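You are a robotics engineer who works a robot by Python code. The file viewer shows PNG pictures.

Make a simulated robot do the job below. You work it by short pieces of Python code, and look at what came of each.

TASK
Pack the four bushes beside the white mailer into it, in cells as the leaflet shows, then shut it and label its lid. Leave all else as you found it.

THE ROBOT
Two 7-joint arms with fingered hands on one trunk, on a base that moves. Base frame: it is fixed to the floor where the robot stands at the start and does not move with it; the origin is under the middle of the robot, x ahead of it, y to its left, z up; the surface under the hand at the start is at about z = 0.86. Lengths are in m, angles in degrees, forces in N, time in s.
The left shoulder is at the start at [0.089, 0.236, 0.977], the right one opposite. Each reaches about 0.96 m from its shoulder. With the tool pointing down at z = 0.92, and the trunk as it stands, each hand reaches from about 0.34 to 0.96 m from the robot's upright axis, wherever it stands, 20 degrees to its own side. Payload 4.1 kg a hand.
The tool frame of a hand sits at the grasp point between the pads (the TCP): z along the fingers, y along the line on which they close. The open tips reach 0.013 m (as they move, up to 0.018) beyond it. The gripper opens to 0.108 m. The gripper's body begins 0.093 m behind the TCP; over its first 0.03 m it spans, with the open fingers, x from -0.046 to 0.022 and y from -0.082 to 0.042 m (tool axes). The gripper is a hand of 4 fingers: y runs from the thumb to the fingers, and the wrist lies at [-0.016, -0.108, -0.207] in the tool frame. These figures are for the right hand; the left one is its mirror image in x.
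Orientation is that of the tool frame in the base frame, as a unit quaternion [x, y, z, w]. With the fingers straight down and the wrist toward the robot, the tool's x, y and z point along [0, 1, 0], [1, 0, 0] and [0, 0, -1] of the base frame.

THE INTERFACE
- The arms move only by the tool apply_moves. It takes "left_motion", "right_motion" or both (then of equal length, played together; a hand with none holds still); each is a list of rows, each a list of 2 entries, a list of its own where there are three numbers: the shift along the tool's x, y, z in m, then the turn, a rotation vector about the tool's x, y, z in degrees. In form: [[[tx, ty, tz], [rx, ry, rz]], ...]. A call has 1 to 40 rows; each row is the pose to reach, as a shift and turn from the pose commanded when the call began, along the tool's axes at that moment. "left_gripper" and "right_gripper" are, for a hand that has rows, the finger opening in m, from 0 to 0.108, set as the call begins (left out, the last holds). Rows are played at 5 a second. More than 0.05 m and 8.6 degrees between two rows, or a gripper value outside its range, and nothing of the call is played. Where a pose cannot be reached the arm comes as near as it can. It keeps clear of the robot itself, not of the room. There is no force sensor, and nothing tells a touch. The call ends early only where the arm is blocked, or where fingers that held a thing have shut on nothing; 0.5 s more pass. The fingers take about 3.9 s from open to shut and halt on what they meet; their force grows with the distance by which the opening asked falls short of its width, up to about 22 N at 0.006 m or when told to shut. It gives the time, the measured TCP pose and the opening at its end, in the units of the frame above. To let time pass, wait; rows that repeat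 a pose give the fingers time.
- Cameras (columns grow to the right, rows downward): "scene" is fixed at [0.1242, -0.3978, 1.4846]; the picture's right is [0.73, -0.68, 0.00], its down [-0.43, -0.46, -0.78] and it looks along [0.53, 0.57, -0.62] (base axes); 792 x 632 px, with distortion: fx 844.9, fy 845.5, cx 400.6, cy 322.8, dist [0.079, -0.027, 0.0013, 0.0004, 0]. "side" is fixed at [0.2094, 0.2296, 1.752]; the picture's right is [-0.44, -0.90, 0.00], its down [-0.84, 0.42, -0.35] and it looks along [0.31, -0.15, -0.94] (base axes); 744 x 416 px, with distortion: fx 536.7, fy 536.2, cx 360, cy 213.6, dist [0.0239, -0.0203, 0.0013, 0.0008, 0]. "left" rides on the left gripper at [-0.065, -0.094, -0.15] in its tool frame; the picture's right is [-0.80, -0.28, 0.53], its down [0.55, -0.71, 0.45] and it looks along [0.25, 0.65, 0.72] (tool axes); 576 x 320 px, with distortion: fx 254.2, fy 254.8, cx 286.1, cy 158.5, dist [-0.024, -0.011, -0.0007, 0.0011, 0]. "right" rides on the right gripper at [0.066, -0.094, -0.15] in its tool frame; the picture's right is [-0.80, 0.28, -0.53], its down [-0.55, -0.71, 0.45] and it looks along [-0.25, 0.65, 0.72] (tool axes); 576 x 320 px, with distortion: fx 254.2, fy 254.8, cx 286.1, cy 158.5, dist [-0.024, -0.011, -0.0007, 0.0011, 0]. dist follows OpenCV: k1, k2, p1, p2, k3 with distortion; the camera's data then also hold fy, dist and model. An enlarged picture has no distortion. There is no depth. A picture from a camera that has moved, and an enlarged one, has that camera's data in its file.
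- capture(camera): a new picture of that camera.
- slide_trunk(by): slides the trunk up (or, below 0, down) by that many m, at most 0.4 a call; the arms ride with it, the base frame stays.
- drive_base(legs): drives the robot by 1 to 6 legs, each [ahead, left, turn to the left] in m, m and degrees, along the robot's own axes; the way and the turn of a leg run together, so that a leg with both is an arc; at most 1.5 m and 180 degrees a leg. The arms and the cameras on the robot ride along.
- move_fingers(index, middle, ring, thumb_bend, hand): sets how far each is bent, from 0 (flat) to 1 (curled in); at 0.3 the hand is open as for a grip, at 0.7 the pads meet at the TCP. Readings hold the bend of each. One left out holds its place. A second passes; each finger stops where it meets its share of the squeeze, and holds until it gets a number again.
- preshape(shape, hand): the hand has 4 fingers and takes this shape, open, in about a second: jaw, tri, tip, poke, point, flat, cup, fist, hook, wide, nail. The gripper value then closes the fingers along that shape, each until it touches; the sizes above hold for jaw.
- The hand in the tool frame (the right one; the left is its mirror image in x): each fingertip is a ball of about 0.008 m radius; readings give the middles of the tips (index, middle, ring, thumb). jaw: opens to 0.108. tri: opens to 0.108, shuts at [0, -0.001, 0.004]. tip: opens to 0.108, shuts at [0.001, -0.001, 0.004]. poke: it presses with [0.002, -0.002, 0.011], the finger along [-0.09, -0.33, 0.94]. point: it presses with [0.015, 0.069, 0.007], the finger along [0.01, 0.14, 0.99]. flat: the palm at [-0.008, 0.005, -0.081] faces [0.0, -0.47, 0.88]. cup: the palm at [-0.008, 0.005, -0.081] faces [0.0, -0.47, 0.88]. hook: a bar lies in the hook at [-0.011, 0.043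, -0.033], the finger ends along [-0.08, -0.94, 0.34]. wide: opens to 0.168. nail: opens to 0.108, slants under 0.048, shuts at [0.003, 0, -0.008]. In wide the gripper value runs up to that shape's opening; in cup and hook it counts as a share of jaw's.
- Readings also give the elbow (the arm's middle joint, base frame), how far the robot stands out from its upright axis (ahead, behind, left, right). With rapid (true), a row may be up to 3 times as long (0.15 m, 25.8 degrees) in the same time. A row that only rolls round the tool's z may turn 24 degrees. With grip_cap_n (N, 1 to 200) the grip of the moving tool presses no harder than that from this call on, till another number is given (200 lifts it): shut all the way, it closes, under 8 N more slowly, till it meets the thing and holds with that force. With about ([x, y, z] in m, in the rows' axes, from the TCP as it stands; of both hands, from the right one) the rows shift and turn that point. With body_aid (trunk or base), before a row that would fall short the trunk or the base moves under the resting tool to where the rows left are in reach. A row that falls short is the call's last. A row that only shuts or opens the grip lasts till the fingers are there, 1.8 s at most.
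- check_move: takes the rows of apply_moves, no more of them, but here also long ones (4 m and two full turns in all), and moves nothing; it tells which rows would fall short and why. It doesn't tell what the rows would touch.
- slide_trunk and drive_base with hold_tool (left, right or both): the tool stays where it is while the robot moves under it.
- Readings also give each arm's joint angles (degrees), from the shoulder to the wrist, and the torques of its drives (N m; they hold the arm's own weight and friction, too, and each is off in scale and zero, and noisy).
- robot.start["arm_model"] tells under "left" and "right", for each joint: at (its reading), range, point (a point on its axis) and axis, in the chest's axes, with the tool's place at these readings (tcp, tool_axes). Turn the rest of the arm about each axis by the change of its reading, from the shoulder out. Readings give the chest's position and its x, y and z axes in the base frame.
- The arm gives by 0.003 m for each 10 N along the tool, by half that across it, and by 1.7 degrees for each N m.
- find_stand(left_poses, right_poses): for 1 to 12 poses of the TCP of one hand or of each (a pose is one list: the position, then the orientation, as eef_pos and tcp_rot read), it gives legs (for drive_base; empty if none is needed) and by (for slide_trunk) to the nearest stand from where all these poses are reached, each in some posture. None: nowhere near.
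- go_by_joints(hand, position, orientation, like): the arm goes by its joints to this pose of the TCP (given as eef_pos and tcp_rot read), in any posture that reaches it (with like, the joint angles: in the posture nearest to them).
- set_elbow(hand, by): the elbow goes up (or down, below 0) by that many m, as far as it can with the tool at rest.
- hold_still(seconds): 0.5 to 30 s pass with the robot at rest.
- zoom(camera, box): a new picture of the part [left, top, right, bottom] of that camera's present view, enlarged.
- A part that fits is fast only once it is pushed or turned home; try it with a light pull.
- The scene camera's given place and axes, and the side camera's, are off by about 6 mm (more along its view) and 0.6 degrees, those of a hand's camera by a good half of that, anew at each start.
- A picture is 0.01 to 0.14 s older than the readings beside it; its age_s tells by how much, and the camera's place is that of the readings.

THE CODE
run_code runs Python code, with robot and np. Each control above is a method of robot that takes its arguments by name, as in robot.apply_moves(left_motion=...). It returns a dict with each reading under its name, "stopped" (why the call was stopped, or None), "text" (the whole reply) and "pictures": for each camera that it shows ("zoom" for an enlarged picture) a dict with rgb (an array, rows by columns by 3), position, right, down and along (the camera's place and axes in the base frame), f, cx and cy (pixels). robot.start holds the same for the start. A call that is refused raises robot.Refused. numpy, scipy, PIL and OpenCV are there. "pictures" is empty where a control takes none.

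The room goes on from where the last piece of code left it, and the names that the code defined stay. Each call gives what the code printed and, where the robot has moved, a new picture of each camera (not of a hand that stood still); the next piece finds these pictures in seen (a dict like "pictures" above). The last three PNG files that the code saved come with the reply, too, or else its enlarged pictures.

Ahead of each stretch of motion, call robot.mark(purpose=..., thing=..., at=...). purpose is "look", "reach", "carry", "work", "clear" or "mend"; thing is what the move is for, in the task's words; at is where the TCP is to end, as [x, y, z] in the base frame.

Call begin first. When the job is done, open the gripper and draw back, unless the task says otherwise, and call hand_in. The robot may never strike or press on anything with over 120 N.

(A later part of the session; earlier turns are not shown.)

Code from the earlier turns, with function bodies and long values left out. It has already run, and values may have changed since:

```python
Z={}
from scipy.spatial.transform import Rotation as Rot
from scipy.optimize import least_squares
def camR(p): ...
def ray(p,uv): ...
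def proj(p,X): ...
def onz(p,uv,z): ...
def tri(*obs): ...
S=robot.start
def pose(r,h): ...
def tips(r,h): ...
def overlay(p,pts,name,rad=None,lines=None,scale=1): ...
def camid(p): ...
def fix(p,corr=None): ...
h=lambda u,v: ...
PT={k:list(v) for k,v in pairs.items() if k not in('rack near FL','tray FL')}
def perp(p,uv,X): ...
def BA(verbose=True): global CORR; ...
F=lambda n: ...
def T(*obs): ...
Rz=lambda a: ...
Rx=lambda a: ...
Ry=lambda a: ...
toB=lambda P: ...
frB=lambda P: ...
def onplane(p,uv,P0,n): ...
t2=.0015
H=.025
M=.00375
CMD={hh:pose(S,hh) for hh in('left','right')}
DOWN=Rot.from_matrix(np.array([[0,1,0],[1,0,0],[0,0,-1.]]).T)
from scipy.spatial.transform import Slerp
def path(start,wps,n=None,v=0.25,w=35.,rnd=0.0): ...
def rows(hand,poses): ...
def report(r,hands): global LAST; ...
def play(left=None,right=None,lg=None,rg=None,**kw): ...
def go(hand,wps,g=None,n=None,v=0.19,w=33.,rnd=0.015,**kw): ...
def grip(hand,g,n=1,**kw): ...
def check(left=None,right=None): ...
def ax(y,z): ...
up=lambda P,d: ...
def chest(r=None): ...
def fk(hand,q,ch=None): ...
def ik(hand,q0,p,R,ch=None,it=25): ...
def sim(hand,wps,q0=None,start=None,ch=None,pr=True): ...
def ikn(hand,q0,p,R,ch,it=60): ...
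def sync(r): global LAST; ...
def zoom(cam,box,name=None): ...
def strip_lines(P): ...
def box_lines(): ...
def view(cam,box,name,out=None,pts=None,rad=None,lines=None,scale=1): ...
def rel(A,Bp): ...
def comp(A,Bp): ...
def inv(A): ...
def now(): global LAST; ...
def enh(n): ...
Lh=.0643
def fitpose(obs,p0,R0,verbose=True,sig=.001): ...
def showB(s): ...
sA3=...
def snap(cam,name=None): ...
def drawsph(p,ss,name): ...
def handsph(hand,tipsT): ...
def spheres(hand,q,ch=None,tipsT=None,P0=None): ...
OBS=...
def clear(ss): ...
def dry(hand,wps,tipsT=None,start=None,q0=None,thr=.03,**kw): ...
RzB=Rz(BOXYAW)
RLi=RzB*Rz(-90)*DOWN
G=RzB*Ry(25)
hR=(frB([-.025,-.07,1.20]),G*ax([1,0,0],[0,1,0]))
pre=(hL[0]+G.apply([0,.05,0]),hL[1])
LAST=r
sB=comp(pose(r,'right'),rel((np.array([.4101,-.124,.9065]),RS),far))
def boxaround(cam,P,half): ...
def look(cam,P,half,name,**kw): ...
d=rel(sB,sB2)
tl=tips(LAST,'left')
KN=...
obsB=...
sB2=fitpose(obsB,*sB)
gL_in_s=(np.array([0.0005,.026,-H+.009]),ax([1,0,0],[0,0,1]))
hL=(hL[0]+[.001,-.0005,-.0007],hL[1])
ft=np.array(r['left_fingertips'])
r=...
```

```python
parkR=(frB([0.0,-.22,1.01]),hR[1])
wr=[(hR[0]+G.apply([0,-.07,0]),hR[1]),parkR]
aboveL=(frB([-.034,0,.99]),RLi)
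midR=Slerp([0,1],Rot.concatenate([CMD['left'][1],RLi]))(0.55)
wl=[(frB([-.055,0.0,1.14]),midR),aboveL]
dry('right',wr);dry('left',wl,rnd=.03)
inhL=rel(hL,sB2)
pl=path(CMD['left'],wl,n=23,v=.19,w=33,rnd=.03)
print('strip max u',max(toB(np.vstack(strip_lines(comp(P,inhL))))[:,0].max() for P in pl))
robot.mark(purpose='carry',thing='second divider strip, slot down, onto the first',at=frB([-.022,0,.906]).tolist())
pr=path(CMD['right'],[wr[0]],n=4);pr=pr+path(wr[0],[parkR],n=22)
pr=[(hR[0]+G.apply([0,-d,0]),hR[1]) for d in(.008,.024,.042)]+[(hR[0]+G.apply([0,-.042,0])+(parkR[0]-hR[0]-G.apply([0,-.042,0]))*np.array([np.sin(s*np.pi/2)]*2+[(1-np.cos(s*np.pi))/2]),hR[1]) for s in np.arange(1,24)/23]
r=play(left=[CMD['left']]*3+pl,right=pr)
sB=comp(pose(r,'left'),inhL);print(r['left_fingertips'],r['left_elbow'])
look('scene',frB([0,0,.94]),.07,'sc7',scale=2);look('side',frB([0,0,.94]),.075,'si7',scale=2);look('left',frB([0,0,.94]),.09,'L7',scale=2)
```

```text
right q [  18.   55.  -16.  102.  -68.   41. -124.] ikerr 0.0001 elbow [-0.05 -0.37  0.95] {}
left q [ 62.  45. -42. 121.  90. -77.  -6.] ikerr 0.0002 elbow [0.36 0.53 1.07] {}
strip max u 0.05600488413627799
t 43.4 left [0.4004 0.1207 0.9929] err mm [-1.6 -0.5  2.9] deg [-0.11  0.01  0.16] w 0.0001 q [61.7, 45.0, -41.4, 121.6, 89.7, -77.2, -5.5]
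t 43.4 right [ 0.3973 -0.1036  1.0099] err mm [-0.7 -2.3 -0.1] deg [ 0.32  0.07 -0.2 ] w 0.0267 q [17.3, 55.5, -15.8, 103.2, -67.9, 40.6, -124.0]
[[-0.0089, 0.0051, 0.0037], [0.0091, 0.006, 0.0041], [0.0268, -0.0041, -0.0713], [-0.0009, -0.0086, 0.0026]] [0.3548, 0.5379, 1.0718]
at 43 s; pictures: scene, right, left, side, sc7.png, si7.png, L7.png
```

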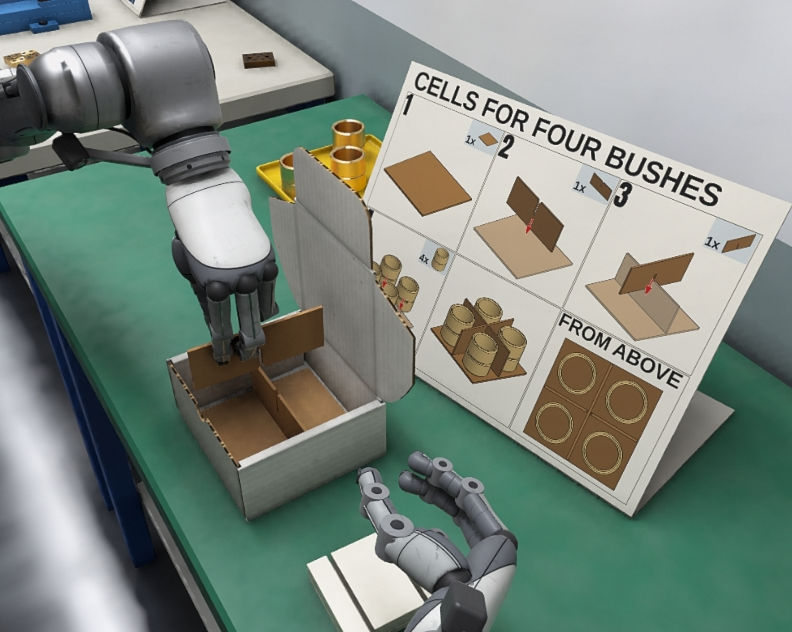

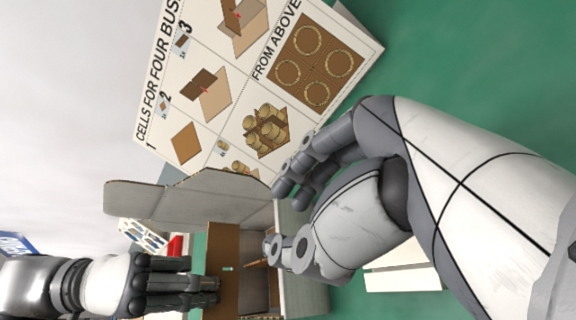

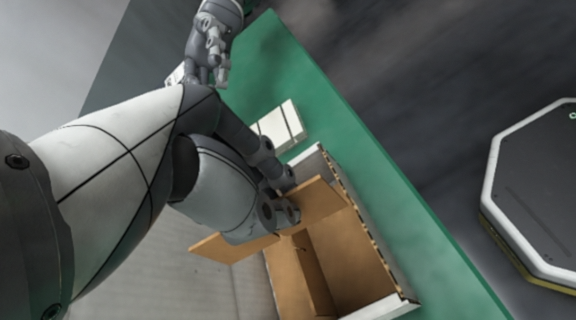

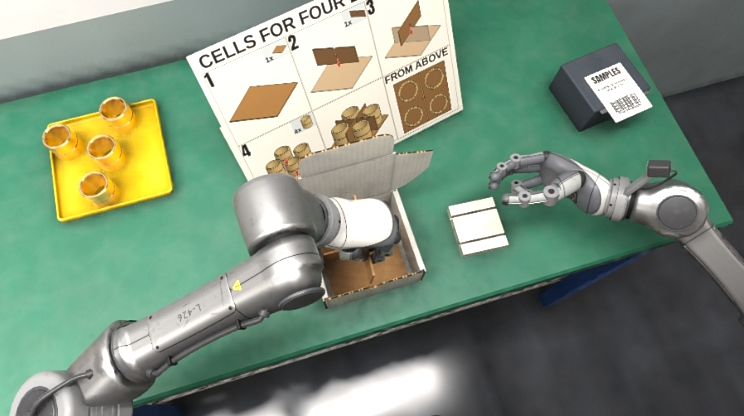

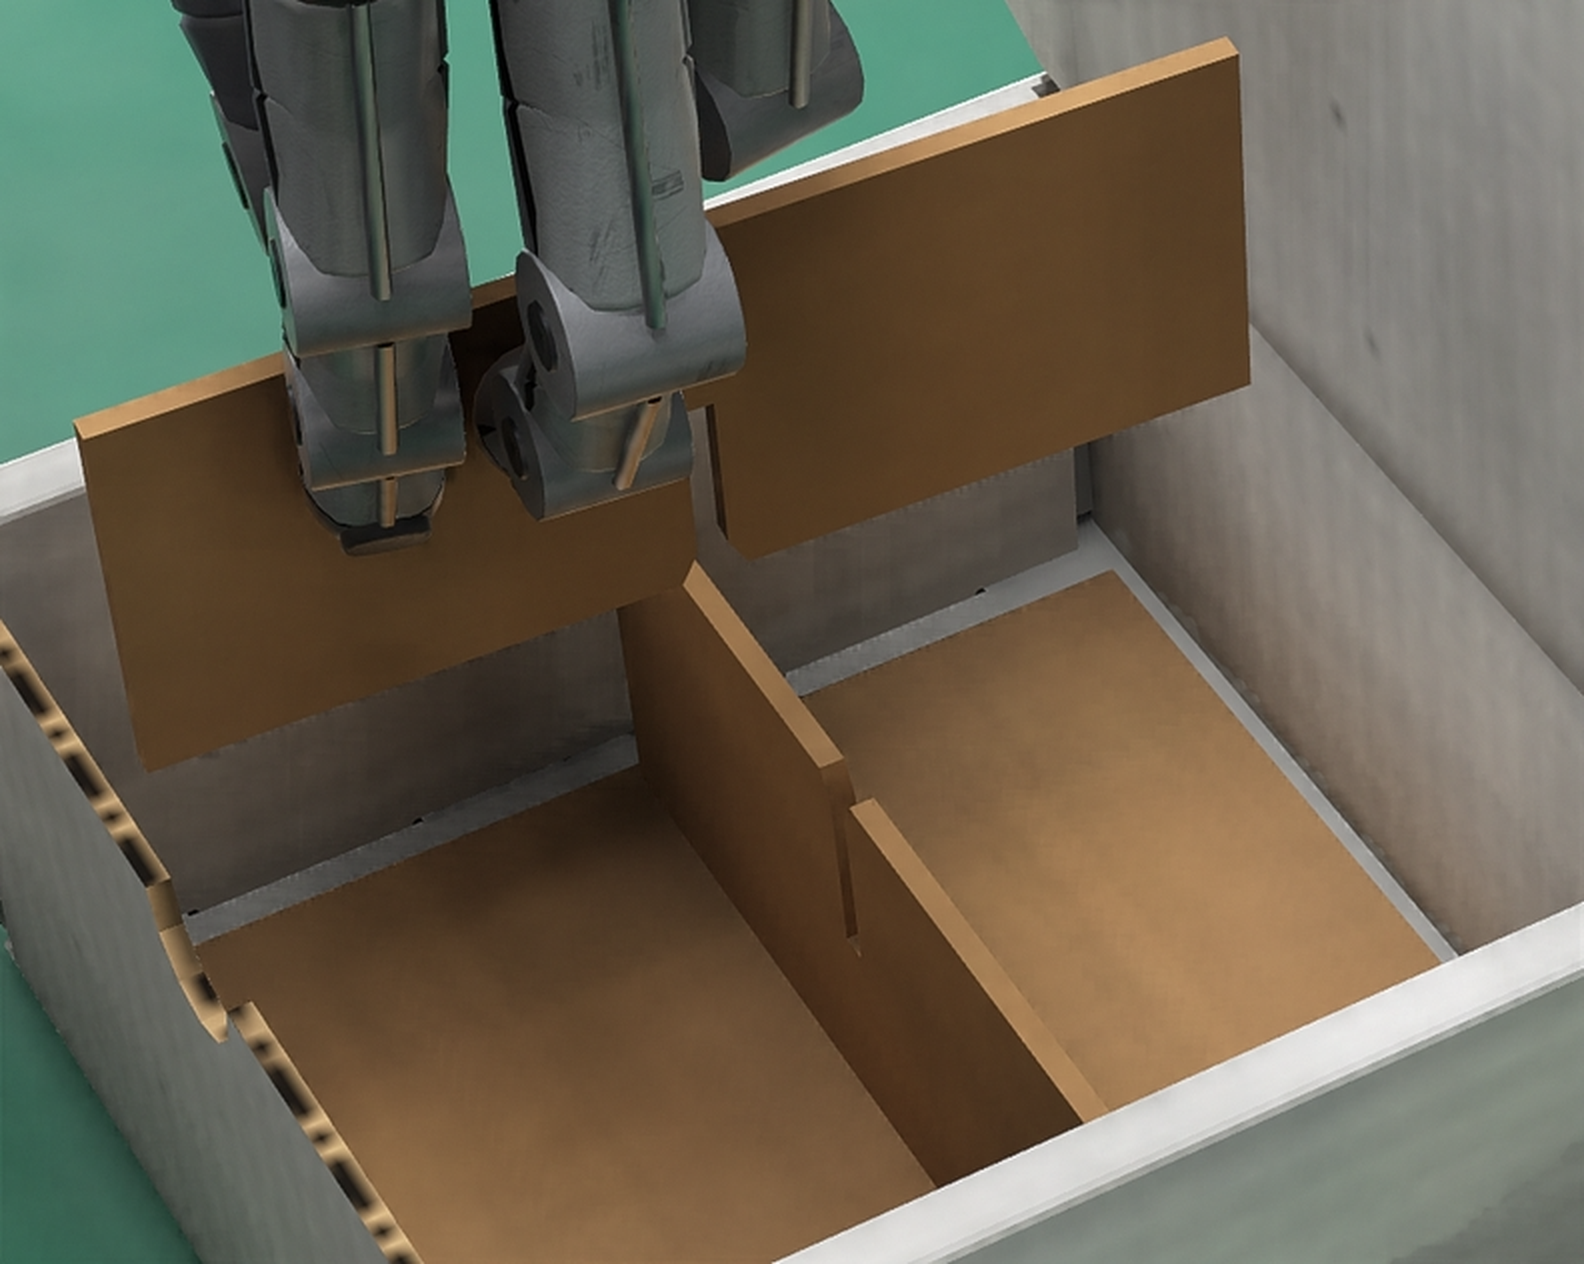

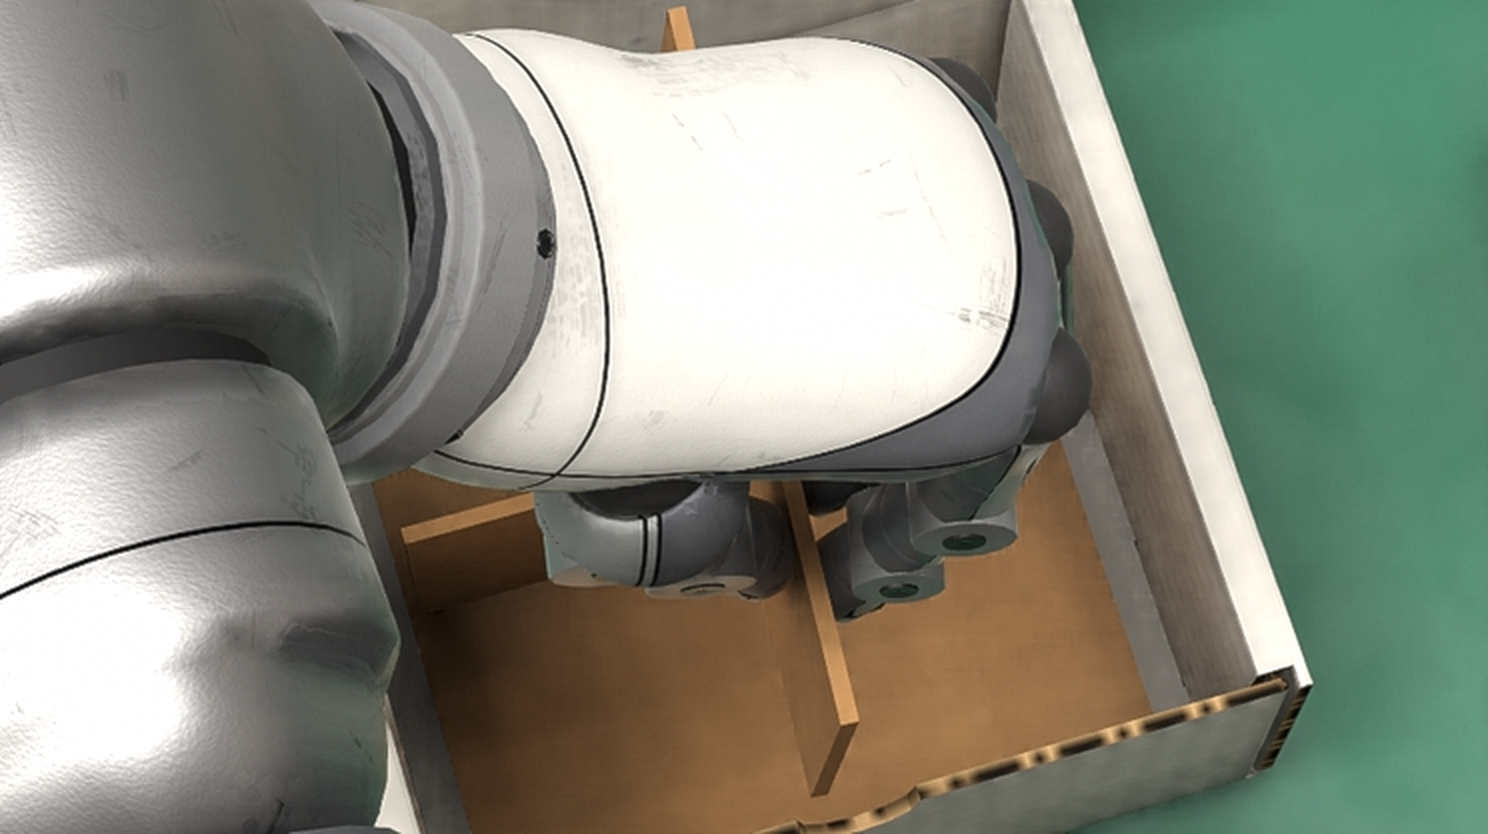

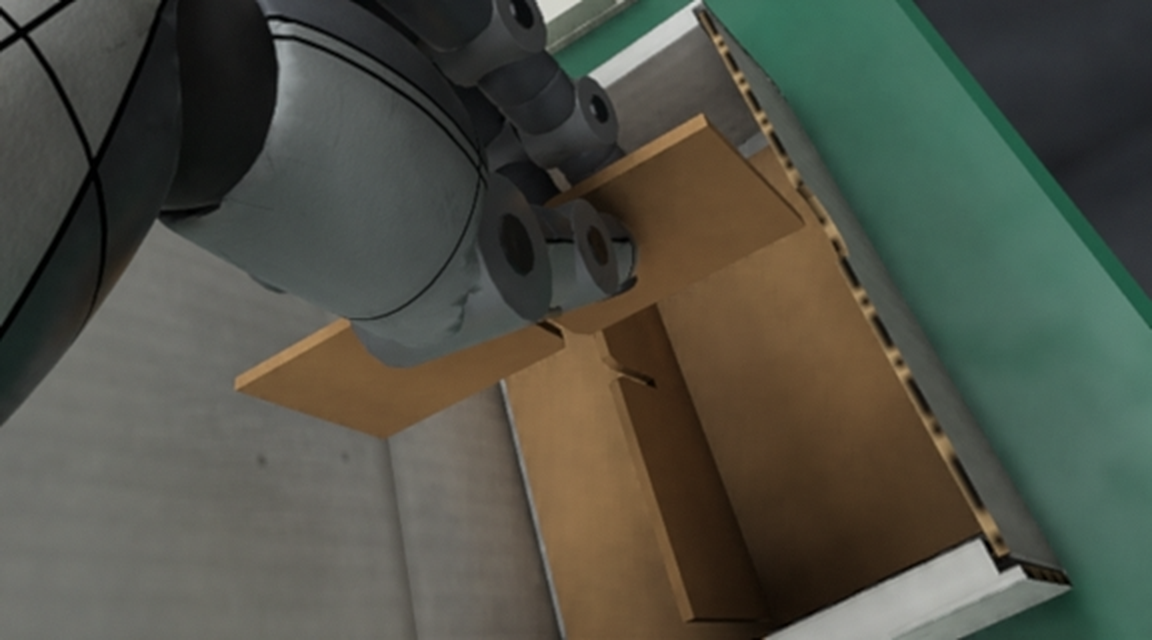

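```python
def fit2(obsA,obsB,A0,B0,sig=.001):
    names=sorted({a for a,_,_ in obsA+obsB});Fs={a:F(a) for a in names}
    def poses(x): return (x[:3],Rz(np.degrees(x[3]))*RzB),(x[4:7],Rot.from_rotvec(x[7:10])*B0[1])
    def res(x):
        A,Bp=poses(x);off={a:x[10+3*i:13+3*i] for i,a in enumerate(names)}
        return np.concatenate([perp(Fs[a],uv,P[0]+off[a]+P[1].apply(m))/.0002 for P,ob in((A,obsA),(Bp,obsB)) for a,uv,m in ob]+[x[10:]/sig])
    s=least_squares(res,np.r_[A0[0],0,B0[0],np.zeros(3+3*len(names))],x_scale=.002)
    n=len(obsA+obsB);print('res mm',(np.linalg.norm(s.fun[:3*n].reshape(-1,3),axis=1)*.2).round(2),names,s.x[10:])
    A,Bp=poses(s.x);showB(A);print('B',toB(Bp[0]),(RzB.inv()*Bp[1]*RBA.inv()).as_euler('ZYX',degrees=True));return A,Bp
RBA=ax([-1,0,0],[0,0,-1])
SL=.00175
oA=[('sc7',h(820,769),(-t2,M,H)),('sc7',h(842,760),(t2,M,H)),('sc7',h(850,808),(-t2,-M,H)),('sc7',h(873,798),(t2,-M,H)),('sc7',h(638,764),(-t2,Lh,-H)),('sc7',h(847,938),(-t2,SL,0)),
('si7',h(402,528),(t2,Lh,H)),('si7',h(406,543),(-t2,Lh,H)),('L7',h(693,619),(-t2,Lh,H)),('L7',h(684,622),(t2,Lh,H)),('L7',h(657,386),(-t2,SL,0))]
oB=[('sc7',h(80,439),(t2,Lh,-H)),('sc7',h(73,421),(-t2,Lh,-H)),('sc7',h(146,772),(t2,Lh,H)),('sc7',h(1238,54),(t2,-Lh,-H)),('sc7',h(1227,37),(-t2,-Lh,-H)),('sc7',h(1250,384),(t2,-Lh,H)),('sc7',h(715,404),(t2,-SL,0)),('sc7',h(750,560),(t2,-M,H)),
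('si7',h(859,722),(t2,Lh,-H)),('si7',h(840,726),(-t2,Lh,-H)),('si7',h(828,793),(t2,Lh,H)),('si7',h(811,797),(-t2,Lh,H)),('si7',h(685,6),(t2,-Lh,-H)),('si7',h(668,10),(-t2,-Lh,-H)),
('L7',h(708,122),(-t2,Lh,-H)),('L7',h(703,113),(t2,Lh,-H)),('L7',h(804,222),(-t2,Lh,H)),('L7',h(236,391),(-t2,-Lh,-H)),('L7',h(234,380),(t2,-Lh,-H)),('L7',h(385,438),(-t2,-Lh,H))]
sA4,sB4=fit2(oA,oB,sA3,sB)
```

```text
res mm [0.28 0.32 0.33 0.22 1.25 0.28 0.1  0.14 0.35 0.42 0.55 0.29 0.2  0.18 0.15 0.06 0.2  0.17 0.27 0.18 0.23 0.29 0.27 0.36 0.36 0.24 0.27 0.78 0.41 0.64 0.3 ] ['L7', 'sc7', 'si7'] [ 0.0006 -0.0005 -0.0001 -0.0005  0.0001  0.0002 -0.0001  0.0004 -0.0002]
box frame [ 0.0041 -0.001   0.8915] [-0.7488  0.      0.    ]
B [-0.0068  0.0015  0.9761] [-3.7812 -0.3306  4.215 ]
at 43 s; pictures: none, as the robot has not moved
```

```python
tB=lambda dz:(sA4[0]+[0,0,dz],sA4[1]*RBA)
pB=comp(comp(tB(.055),inv(sB4)),CMD['left'])
r=go('left',[pB],n=7)
print(r['left_fingertips'])
look('scene',frB([0,0,.925]),.07,'sc8',scale=2);look('side',frB([0,0,.94]),.075,'si8',scale=2);look('left',frB([0,0,.93]),.075,'L8',scale=2);overlay(enh('L8'),None,'L8',scale=2)
```

```text
t 45.3 left [0.4111 0.1164 0.9623] err mm [-1.3 -0.   1.5] deg [ 0.01 -0.06 -0.1 ] w 0.0001 q [56.8, 44.6, -41.6, 120.8, 85.8, -72.4, -6.5]
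[[-0.0089, 0.0051, 0.0037], [0.0091, 0.006, 0.0041], [0.0268, -0.0041, -0.0713], [-0.0009, -0.0086, 0.0026]]
at 45 s; pictures: scene, left, side, sc8.png, si8.png, L8.png
```

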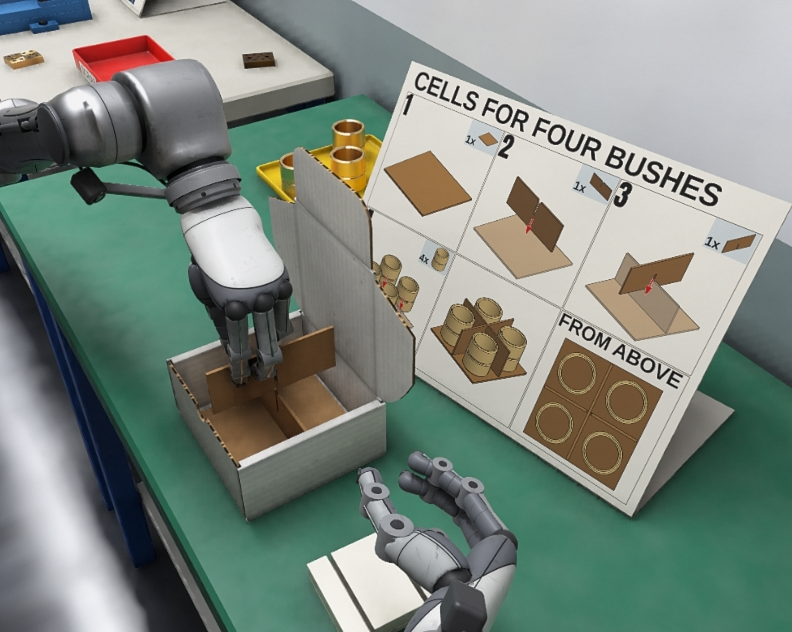

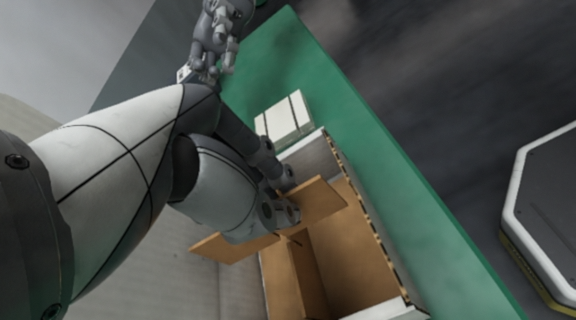

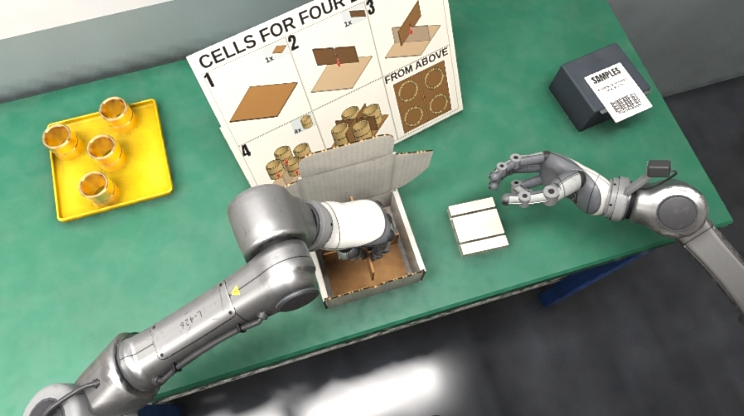

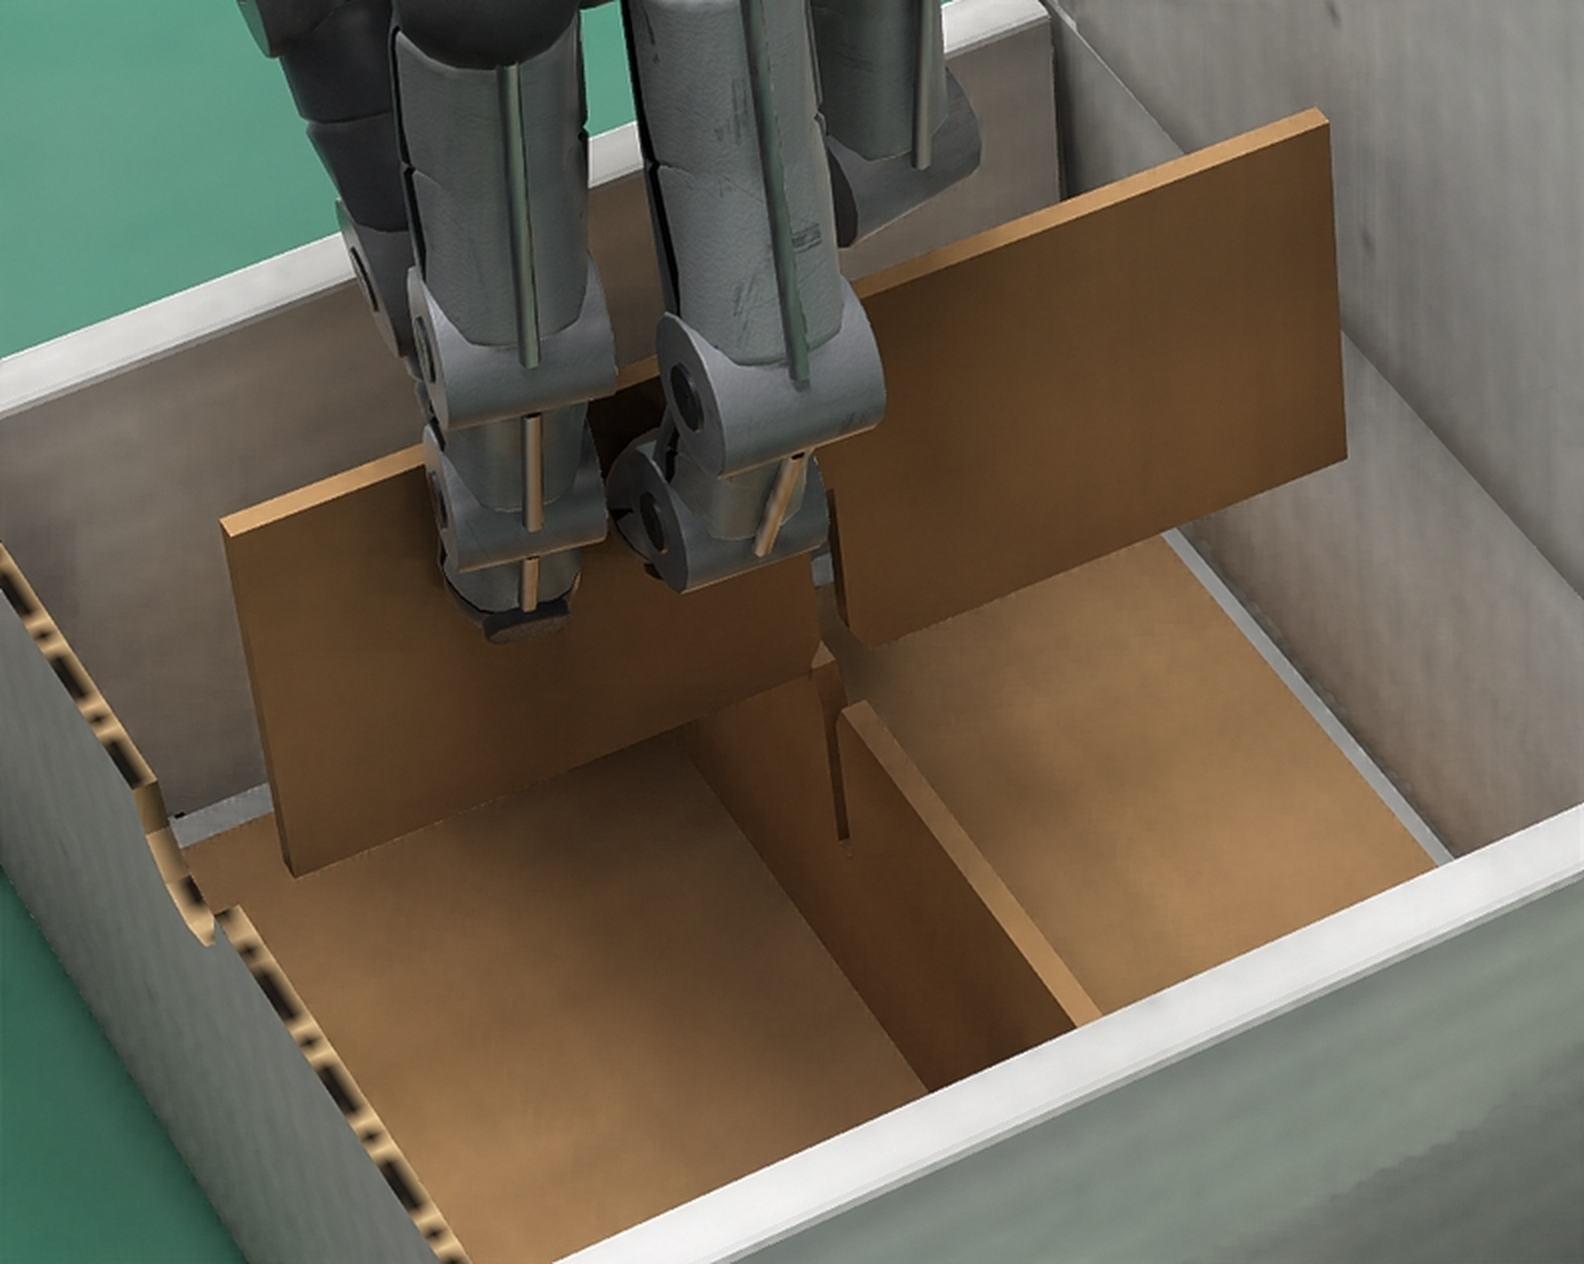

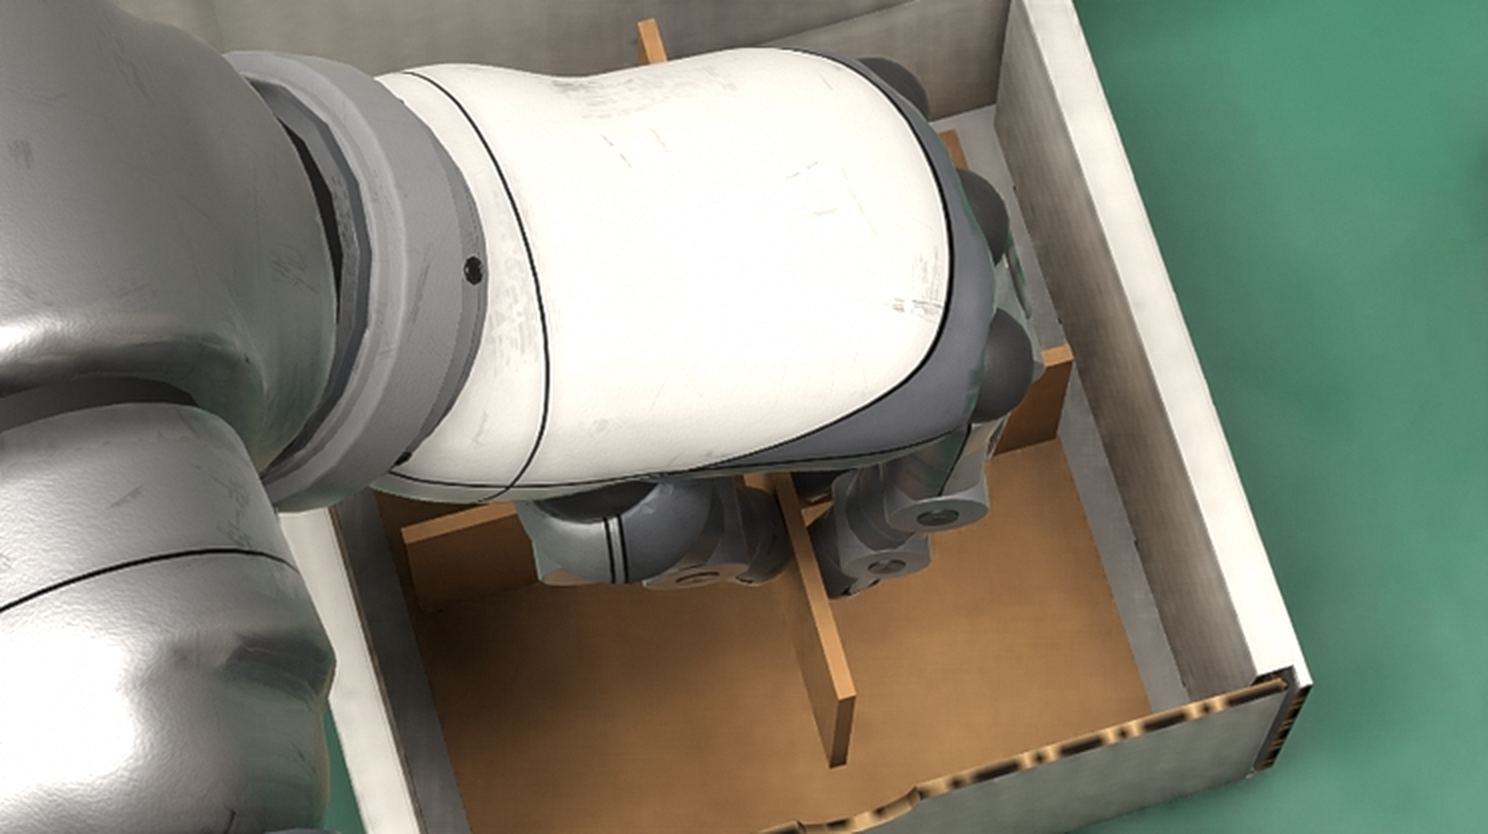

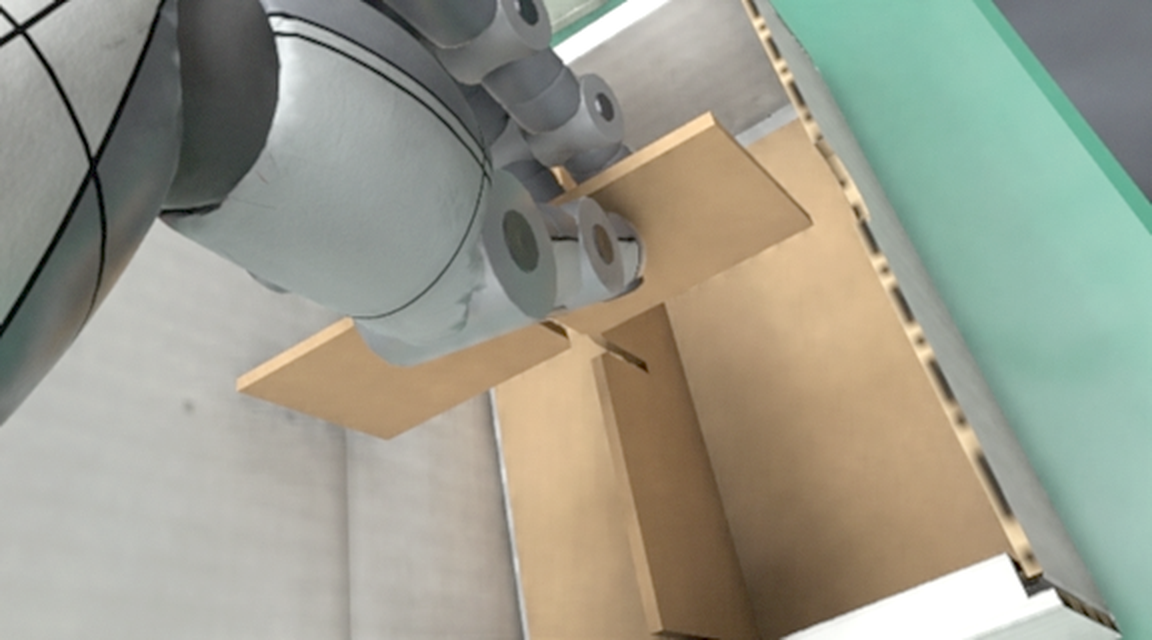

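```python
oA=[('sc8',h(812,670),(-t2,M,H)),('sc8',h(834,661),(t2,M,H)),('sc8',h(842,710),(-t2,-M,H)),('sc8',h(865,700),(t2,-M,H)),('sc8',h(839,840),(-t2,SL,0)),
('si8',h(402,528),(t2,Lh,H)),('si8',h(406,543),(-t2,Lh,H)),('si8',h(1068,344),(t2,-Lh,H)),('si8',h(1073,359),(-t2,-Lh,H)),('si8',h(1056,438),(-t2,-Lh,-H)),('L8',h(661,631),(-t2,Lh,H)),('L8',h(651,634),(t2,Lh,H)),('L8',h(649,373),(-t2,SL,0))]
oB=[('sc8',h(230,537),(t2,Lh,-H)),('sc8',h(220,520),(-t2,Lh,-H)),('sc8',h(295,878),(t2,Lh,H)),('sc8',h(1329,122),(t2,-Lh,-H)),('sc8',h(1316,106),(-t2,-Lh,-H)),('sc8',h(1347,458),(t2,-Lh,H)),('sc8',h(835,488),(t2,-SL,0)),('sc8',h(869,646),(t2,-M,H)),
('si8',h(856,695),(t2,Lh,-H)),('si8',h(838,700),(-t2,Lh,-H)),('si8',h(846,764),(t2,Lh,H)),('si8',h(830,768),(-t2,Lh,H)),('si8',h(654,18),(t2,-Lh,-H)),('si8',h(638,22),(-t2,-Lh,-H)),
('L8',h(715,121),(-t2,Lh,-H)),('L8',h(710,112),(t2,Lh,-H)),('L8',h(813,222),(-t2,Lh,H)),('L8',h(238,392),(-t2,-Lh,-H)),('L8',h(236,381),(t2,-Lh,-H)),('L8',h(388,440),(-t2,-Lh,H))]
sA4,sB5=fit2(oA,oB,sA4,tB(.055))
```

```text
res mm [0.05 0.22 0.11 0.05 0.02 0.14 0.14 0.2  0.2  0.06 0.23 0.36 0.25 0.16 0.11 0.05 0.12 0.09 0.09 0.2  0.31 0.17 0.19 0.2  0.16 0.26 0.31 0.31 0.29 0.59 0.38
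 0.58 0.16] ['L8', 'sc8', 'si8'] [ 0.0008 -0.0008 -0.0002 -0.0006  0.0007  0.0005 -0.0002  0.0001 -0.0003]
box frame [ 0.0049 -0.0005  0.8898] [-0.6079  0.      0.    ]
B [ 0.0047 -0.0007  0.9449] [-0.9801  0.0252  0.1855]
at 45 s; pictures: none, as the robot has not moved
```

```python
pB=comp(comp(tB(-.0003),inv(sB5)),CMD['left'])
robot.mark(purpose='work',thing='second divider strip, slot into slot',at=pB[0].tolist())
r=go('left',[pB],n=13)
print(r['left_fingertips'])
look('scene',frB([0,0,.90]),.07,'a',lines=None);look('left',frB([0,0,.90]),.075,'b')
```

```text
t 48.4 left [0.4115 0.1165 0.9065] err mm [-1.2  0.1  1.1] deg [-0.05 -0.38 -0.11] w 0.0003 q [51.7, 43.4, -44.8, 120.0, 80.1, -69.0, -9.3]
[[-0.0089, 0.0051, 0.0037], [0.0096, 0.0058, 0.0028], [0.0268, -0.0041, -0.0713], [-0.0009, -0.0086, 0.0026]]
at 48 s; pictures: scene, left, side, a.png, b.png
```

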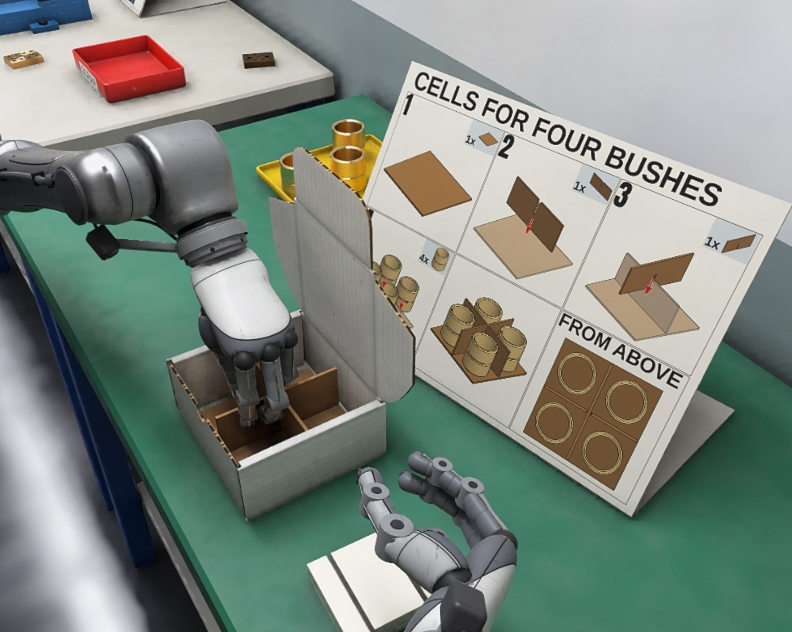

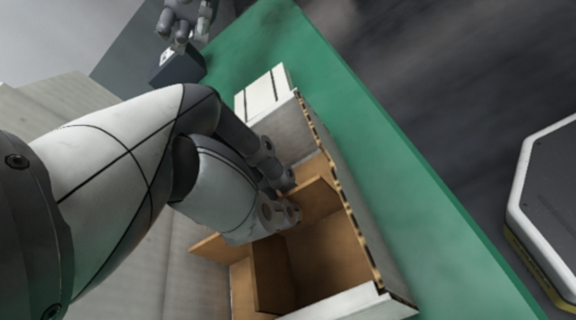

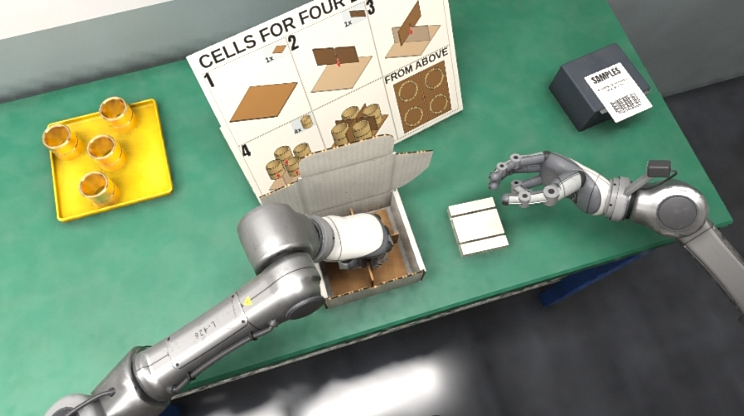

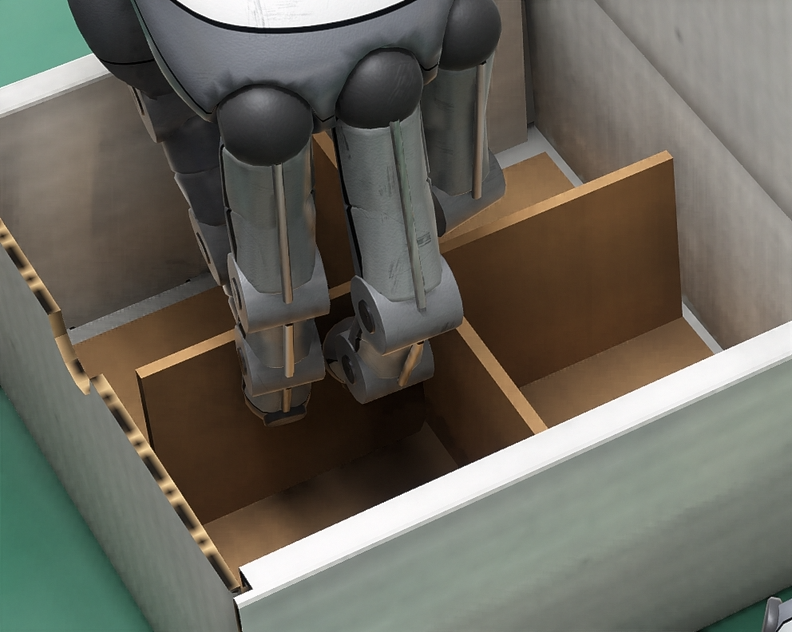

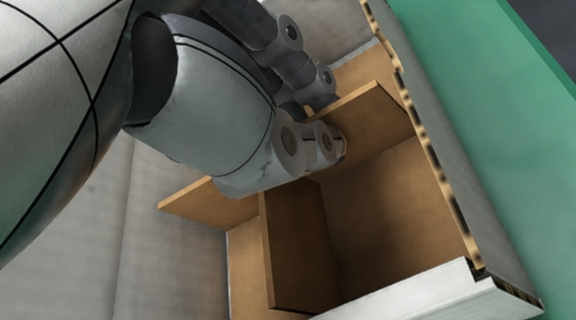

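```python
PL=(np.array([0.4276,0.1264,1.2372]),pre[1]);PR=(np.array([0.398,0.0505,1.2007]),hR[1])
tt=lambda P,*o:(P[1].inv().apply(T(*o)[0]-P[0]),T(*o)[1].max().round(4))
print('L24 DIP',tt(PL,('si6b',h(576,182)),('L6',h(480,37))))
print('L24 PIP',PL[1].inv().apply(onplane(F('si6b'),h(349,190),PL[0]+PL[1].apply([-.02,0,0]),PL[1].apply([1,0,0]))-PL[0]))
print('L24 tIP',tt(PL,('si6b',h(652,585)),('L6',h(513,332)),('sc6',(153,93))))
print('L24 tMP',tt(PL,('si6b',h(353,694)),('L6',h(408,307)),('sc6',(71,23))))
print('R0 DIP',tt(PR,('si6',h(960,423)),('sc6',(452,416))))
print('R0 PIP',tt(PR,('si6',h(1131,322)),('sc6',(535,465))))
print('R0 tIP',tt(PR,('si6',h(1077,590)),('L6',h(608,473))))
print('R0 tMP',tt(PR,('si6',h(1395,567)),('L6',h(692,537))))
P0_=pose(S,'left')
for n,uv,x in [('DIP',(666,261),-.019),('PIP',(622,158),-.02),('tIP',(150,386),-.004),('tMP',(188,214),-.007)]:
    print('L108',n,P0_[1].inv().apply(onplane(F('tipL_sc'),uv,P0_[0]+P0_[1].apply([x,0,0]),P0_[1].apply([1,0,0]))-P0_[0]))
Z['sc9']=Z['a'];P9=pose(LAST,'left')
look('side',frB([0,0,.94]),.075,'si9',scale=1)
```

```text
L24 DIP (array([-0.0215,  0.0257, -0.011 ]), np.float64(0.0006))
L24 PIP [-0.02    0.0386 -0.0372]
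L24 tIP (array([-0.0099, -0.0342, -0.0179]), np.float64(0.0009))
L24 tMP (array([-0.0141, -0.0432, -0.0541]), np.float64(0.0009))
R0 DIP (array([ 0.0182,  0.004 , -0.0131]), np.float64(0.0002))
R0 PIP (array([ 0.019 ,  0.0123, -0.0391]), np.float64(0.0001))
R0 tIP (array([ 0.0116, -0.0229, -0.0175]), np.float64(0.0005))
R0 tMP (array([ 0.0141, -0.0363, -0.0524]), np.float64(0.0005))
L108 DIP [-0.019   0.0559 -0.0148]
L108 PIP [-0.02    0.0473 -0.0405]
L108 tIP [-0.004  -0.0541 -0.0203]
L108 tMP [-0.007  -0.0418 -0.0532]
at 48 s; pictures: si9.png
```

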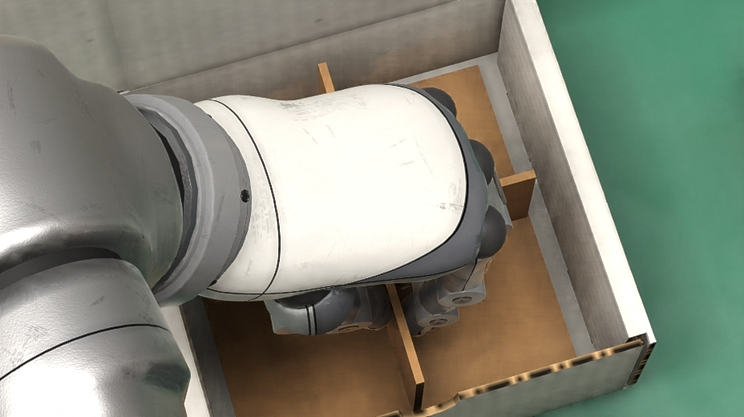

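```python
from scipy.optimize import minimize
def fingers(hs,shape='tri'):
    """left hand spheres; hs = half the spacing of the tip centres"""
    I=lambda a:np.interp(hs,[.007,.021,.061],a)
    ch=[]
    for x,xm,on in((-.0095,-.012,1),(.0095,.013,shape=='tri'),(.028,.037,0)):
        if on: ch.append([((x,hs,.004),.0078),((x,I([.008,.0257,.056]),-.012),.008),((x,I([.017,.036,.047]),-.039),.009),((xm,.030,-.083),.012)])
        else: ch.append([((x,-.007,-.06),.008),((x,-.012,-.048),.008),((x,.012,-.040),.009),((xm,.028,-.083),.012)])
    ch.append([((0,-hs,.003),.0082),((0,-I([.020,.034,.054]),-.018),.0095),((0,-I([.035,.043,.042]),-.053),.012),((0,-.035,-.085),.022)])
    s=[]
    for c in ch:
        for (a,ra),(b,rb) in zip(c[:-1],c[1:]):
            for k in np.linspace(0,1,5): s.append((np.array(a)*(1-k)+np.array(b)*k,ra+(rb-ra)*k))
    for x in(-.003,.029):
        for y,z in((.018,-.092),(0,-.11),(-.02,-.125)): s.append((np.array([x,y,z]),.022))
    s+=[(np.array([.016,-.06,-.148]),.042),(np.array([.016,-.108,-.207]),.058),(np.array([-.066,-.100,-.158]),.022)]
    return np.array([c for c,_ in s]),np.array([r for _,r in s])
OB2=dict(OBS);OB2['lid']=([.0718,-.073,.93],[.0765,.073,1.137]);OB2['wallB']=([.0718,-.084,.86],[.075,.084,.932])
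OB2['sA']=([.003,-.065,.866],[.006,.064,.916]);OB2['sB']=([-.06,-.002,.866],[.069,.001,.916])
LO=np.array([v[0] for v in OB2.values()]);HI=np.array([v[1] for v in OB2.values()]);HI[list(OB2).index('lid'),0]=.3
def sdf(C):
    d=np.maximum(LO[None]-C[:,None],C[:,None]-HI[None]);return np.linalg.norm(np.maximum(d,0),axis=2)+np.minimum(d.max(2),0)
TY={'a-tri':('tri',.012,-.0205),'b-tri':('tri',.0095,.0218),'c-tri':('tri',.032,-.0007),'c-tip':('tip',.0325,0),'b-tip':('tip',.01,.0225)}
def evalg(ty,x,depth,drop=0,FS={}):
    sh,hs,off=TY[ty]
    if ty not in FS:
        a=fingers(hs,sh);b=fingers(hs+.003,sh);C=np.vstack([a[0],b[0]])
        if sh=='tip': C[:,0]+=np.where((C[:,0]<-.009)&(C[:,2]>-.08),.0095*(1+C[:,2]/.085),0)
        FS[ty]=(C,np.r_[a[1],b[1]])
    C,rr=FS[ty];u,v,yaw,pit=x
    R=(Rz(yaw)*Ry(pit)*DOWN).as_matrix()
    mid=np.array([u+off*np.cos(np.radians(yaw)),v+off*np.sin(np.radians(yaw)),.916-depth+drop])
    d=sdf(mid+(C-[0,0,.0035])@R.T)-rr[:,None];return d.min(),np.unravel_index(d.argmin(),d.shape)
CELL={'FL':((-.038,-.025),(.029,.044)),'FR':((-.038,-.025),(-.044,-.030)),'BL':((.034,.044),(.029,.044)),'BR':((.034,.044),(-.044,-.030))}
rng=np.random.default_rng(0)
for cell,bd in CELL.items():
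    for ty in TY:
        b=np.array(list(bd)+[(-115,-15),(-25,20) if ty[0]!='c' else(-4,4)]);best=(-1,None)
        for it in range(900):
            x=rng.uniform(b[:,0],b[:,1]) if it<300 else np.clip(best[1]+rng.normal(size=4)*(b[:,1]-b[:,0])*.08,b[:,0],b[:,1])
            d,ij=evalg(ty,x,.009 if ty[0]!='c' else .007)
            if d>best[0]:best=(d,x,ij)
        print(cell,ty,round(best[0]*1000,1),best[1],list(OB2)[best[2][1]])
```

```text
FL a-tri 8.5 [ -0.025   0.029 -45.928  20.   ] sB
FL b-tri 3.5 [ -0.038    0.044  -48.2248 -14.7449] sA
FL c-tri -2.4 [ -0.0342   0.0383 -45.6851   1.924 ] sB
FL c-tip 0.7 [ -0.0314   0.0361 -44.9546   3.3616] sB
FL b-tip 8.9 [ -0.038    0.044  -47.8115 -11.6357] wallL
FR a-tri 6.2 [ -0.0251  -0.0401 -41.3967  20.    ] sB
FR b-tri 3.7 [ -0.0254  -0.03   -89.7779 -22.9589] wallR
FR c-tri -2.1 [ -0.0344  -0.0347 -45.8936   3.5028] sB
FR c-tip 0.7 [ -0.0308  -0.0373 -45.2089   1.4473] sA
FR b-tip 9.3 [ -0.038   -0.03   -48.5132 -13.4687] wallR
BL a-tri -6.3 [  0.0355   0.0356 -46.1434  -1.7327] sA
BL b-tri -3.2 [  0.034    0.0411 -32.7274 -25.    ] wallB
BL c-tri -8.4 [  0.034    0.0343 -19.1089  -4.    ] lid
BL c-tip -7.8 [  0.034    0.0319 -15.      -2.0555] sA
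BL b-tip -1.0 [  0.034    0.029  -26.5999 -25.    ] wallB
BR a-tri -4.3 [  0.034   -0.044  -57.6205  -6.6504] sB
BR b-tri -3.2 [  0.034  -0.03  -32.791 -25.   ] wallB
BR c-tri -8.4 [  0.034   -0.0438 -19.1501  -4.    ] lid
BR c-tip -7.8 [  0.034   -0.0375 -15.      -2.076 ] sA
BR b-tip -1.0 [  0.034   -0.0349 -26.742  -25.    ] wallB
at 48 s; pictures: none, as the robot has not moved
```

```python
a_=fingers(.012);b_=fingers(.015);CA=np.vstack([a_[0],b_[0]]);RA=np.r_[a_[1],b_[1]]
def gR(yaw,pit,rol): return Rz(yaw)*Rx(rol)*Ry(pit)*DOWN
def evala(x,depth,skip=()):
    u,v,yaw,pit,rol=x;off=-.0205
    mid=np.array([u+off*np.cos(np.radians(yaw)),v+off*np.sin(np.radians(yaw)),.916-depth])
    d=(sdf(mid+gR(yaw,pit,rol).apply(CA-[0,0,.0035]))-RA[:,None]).min(0);return d
for depth in(.009,.012):
  for rl in(10,22):
    for cell,bd in CELL.items():
        b=np.array(list(bd)+[(-115,-15),(-12,6),(-rl,rl)]);best=(-1,None)
        for it in range(900):
            x=rng.uniform(b[:,0],b[:,1]) if it<200 else np.clip(best[1]+rng.normal(size=5)*(b[:,1]-b[:,0])*.06,b[:,0],b[:,1])
            d=evala(x,depth)
            if d.min()>best[0]:best=(d.min(),x,d)
        print(depth,rl,cell,round(best[0]*1000,1),best[1],{k:round(float(v)*1000,1) for k,v in zip(OB2,best[2]) if v<.008})
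```

```text
0.009 10 FL 3.4 [ -0.025    0.029  -48.8013   6.       5.5284] {'wallF': 3.4, 'wallL': 3.4}
0.009 10 FR 4.0 [ -0.025   -0.044  -47.2218   6.       0.4225] {'wallF': 4.1, 'sB': 4.0}
0.009 10 BL -2.2 [  0.042    0.033  -48.0956  -1.1271  10.    ] {'lid': -2.0, 'wallL': -2.2, 'sA': -2.2}
0.009 10 BR -1.1 [  0.0342  -0.044  -61.6373   5.2504  10.    ] {'lid': -1.0, 'sA': -1.1, 'sB': -0.9}
0.009 22 FL 3.4 [ -0.025    0.029  -47.0607   6.       2.1172] {'wallF': 3.4, 'wallL': 3.4}
0.009 22 FR 4.5 [ -0.025   -0.044  -41.0326   6.     -13.7788] {'wallF': 4.5, 'sB': 4.5}
0.009 22 BL 2.6 [  0.0437   0.029  -57.1932   6.      22.    ] {'lid': 4.6, 'wallL': 2.7, 'sA': 2.6}
0.009 22 BR 2.4 [  0.0439  -0.044  -56.2085   6.      21.2373] {'lid': 3.1, 'wallR': 2.8, 'sA': 2.6, 'sB': 2.4}
0.012 10 FL 2.5 [ -0.0252   0.029  -45.8575   6.      -0.2213] {'wallF': 2.5, 'wallL': 2.5}
0.012 10 FR 3.4 [ -0.025   -0.044  -42.6136   6.      -7.9062] {'wallF': 3.6, 'sB': 3.4}
0.012 10 BL -4.0 [  0.044    0.04   -40.2411   0.1844  10.    ] {'lid': -4.0, 'wallL': -4.0, 'sA': -3.8}
0.012 10 BR -1.6 [  0.0354  -0.044  -60.5527   4.271   10.    ] {'lid': -1.5, 'sA': -1.5, 'sB': -1.6}
0.012 22 FL 2.5 [ -0.025    0.0291 -46.6589   6.       1.3002] {'wallF': 2.5, 'wallL': 2.5}
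0.012 22 FR 3.4 [ -0.025   -0.044  -42.9247   6.      -7.2533] {'wallF': 3.5, 'sB': 3.4}
0.012 22 BL 0.8 [  0.0416   0.029  -58.6068   6.      17.6575] {'lid': 1.1, 'wallL': 0.8, 'sA': 0.8}
0.012 22 BR -1.4 [  0.044   -0.0387 -52.1804   5.8041  21.5819] {'lid': 2.9, 'wallR': 4.9, 'sA': -1.2, 'sB': -1.4}
at 48 s; pictures: none, as the robot has not moved
```

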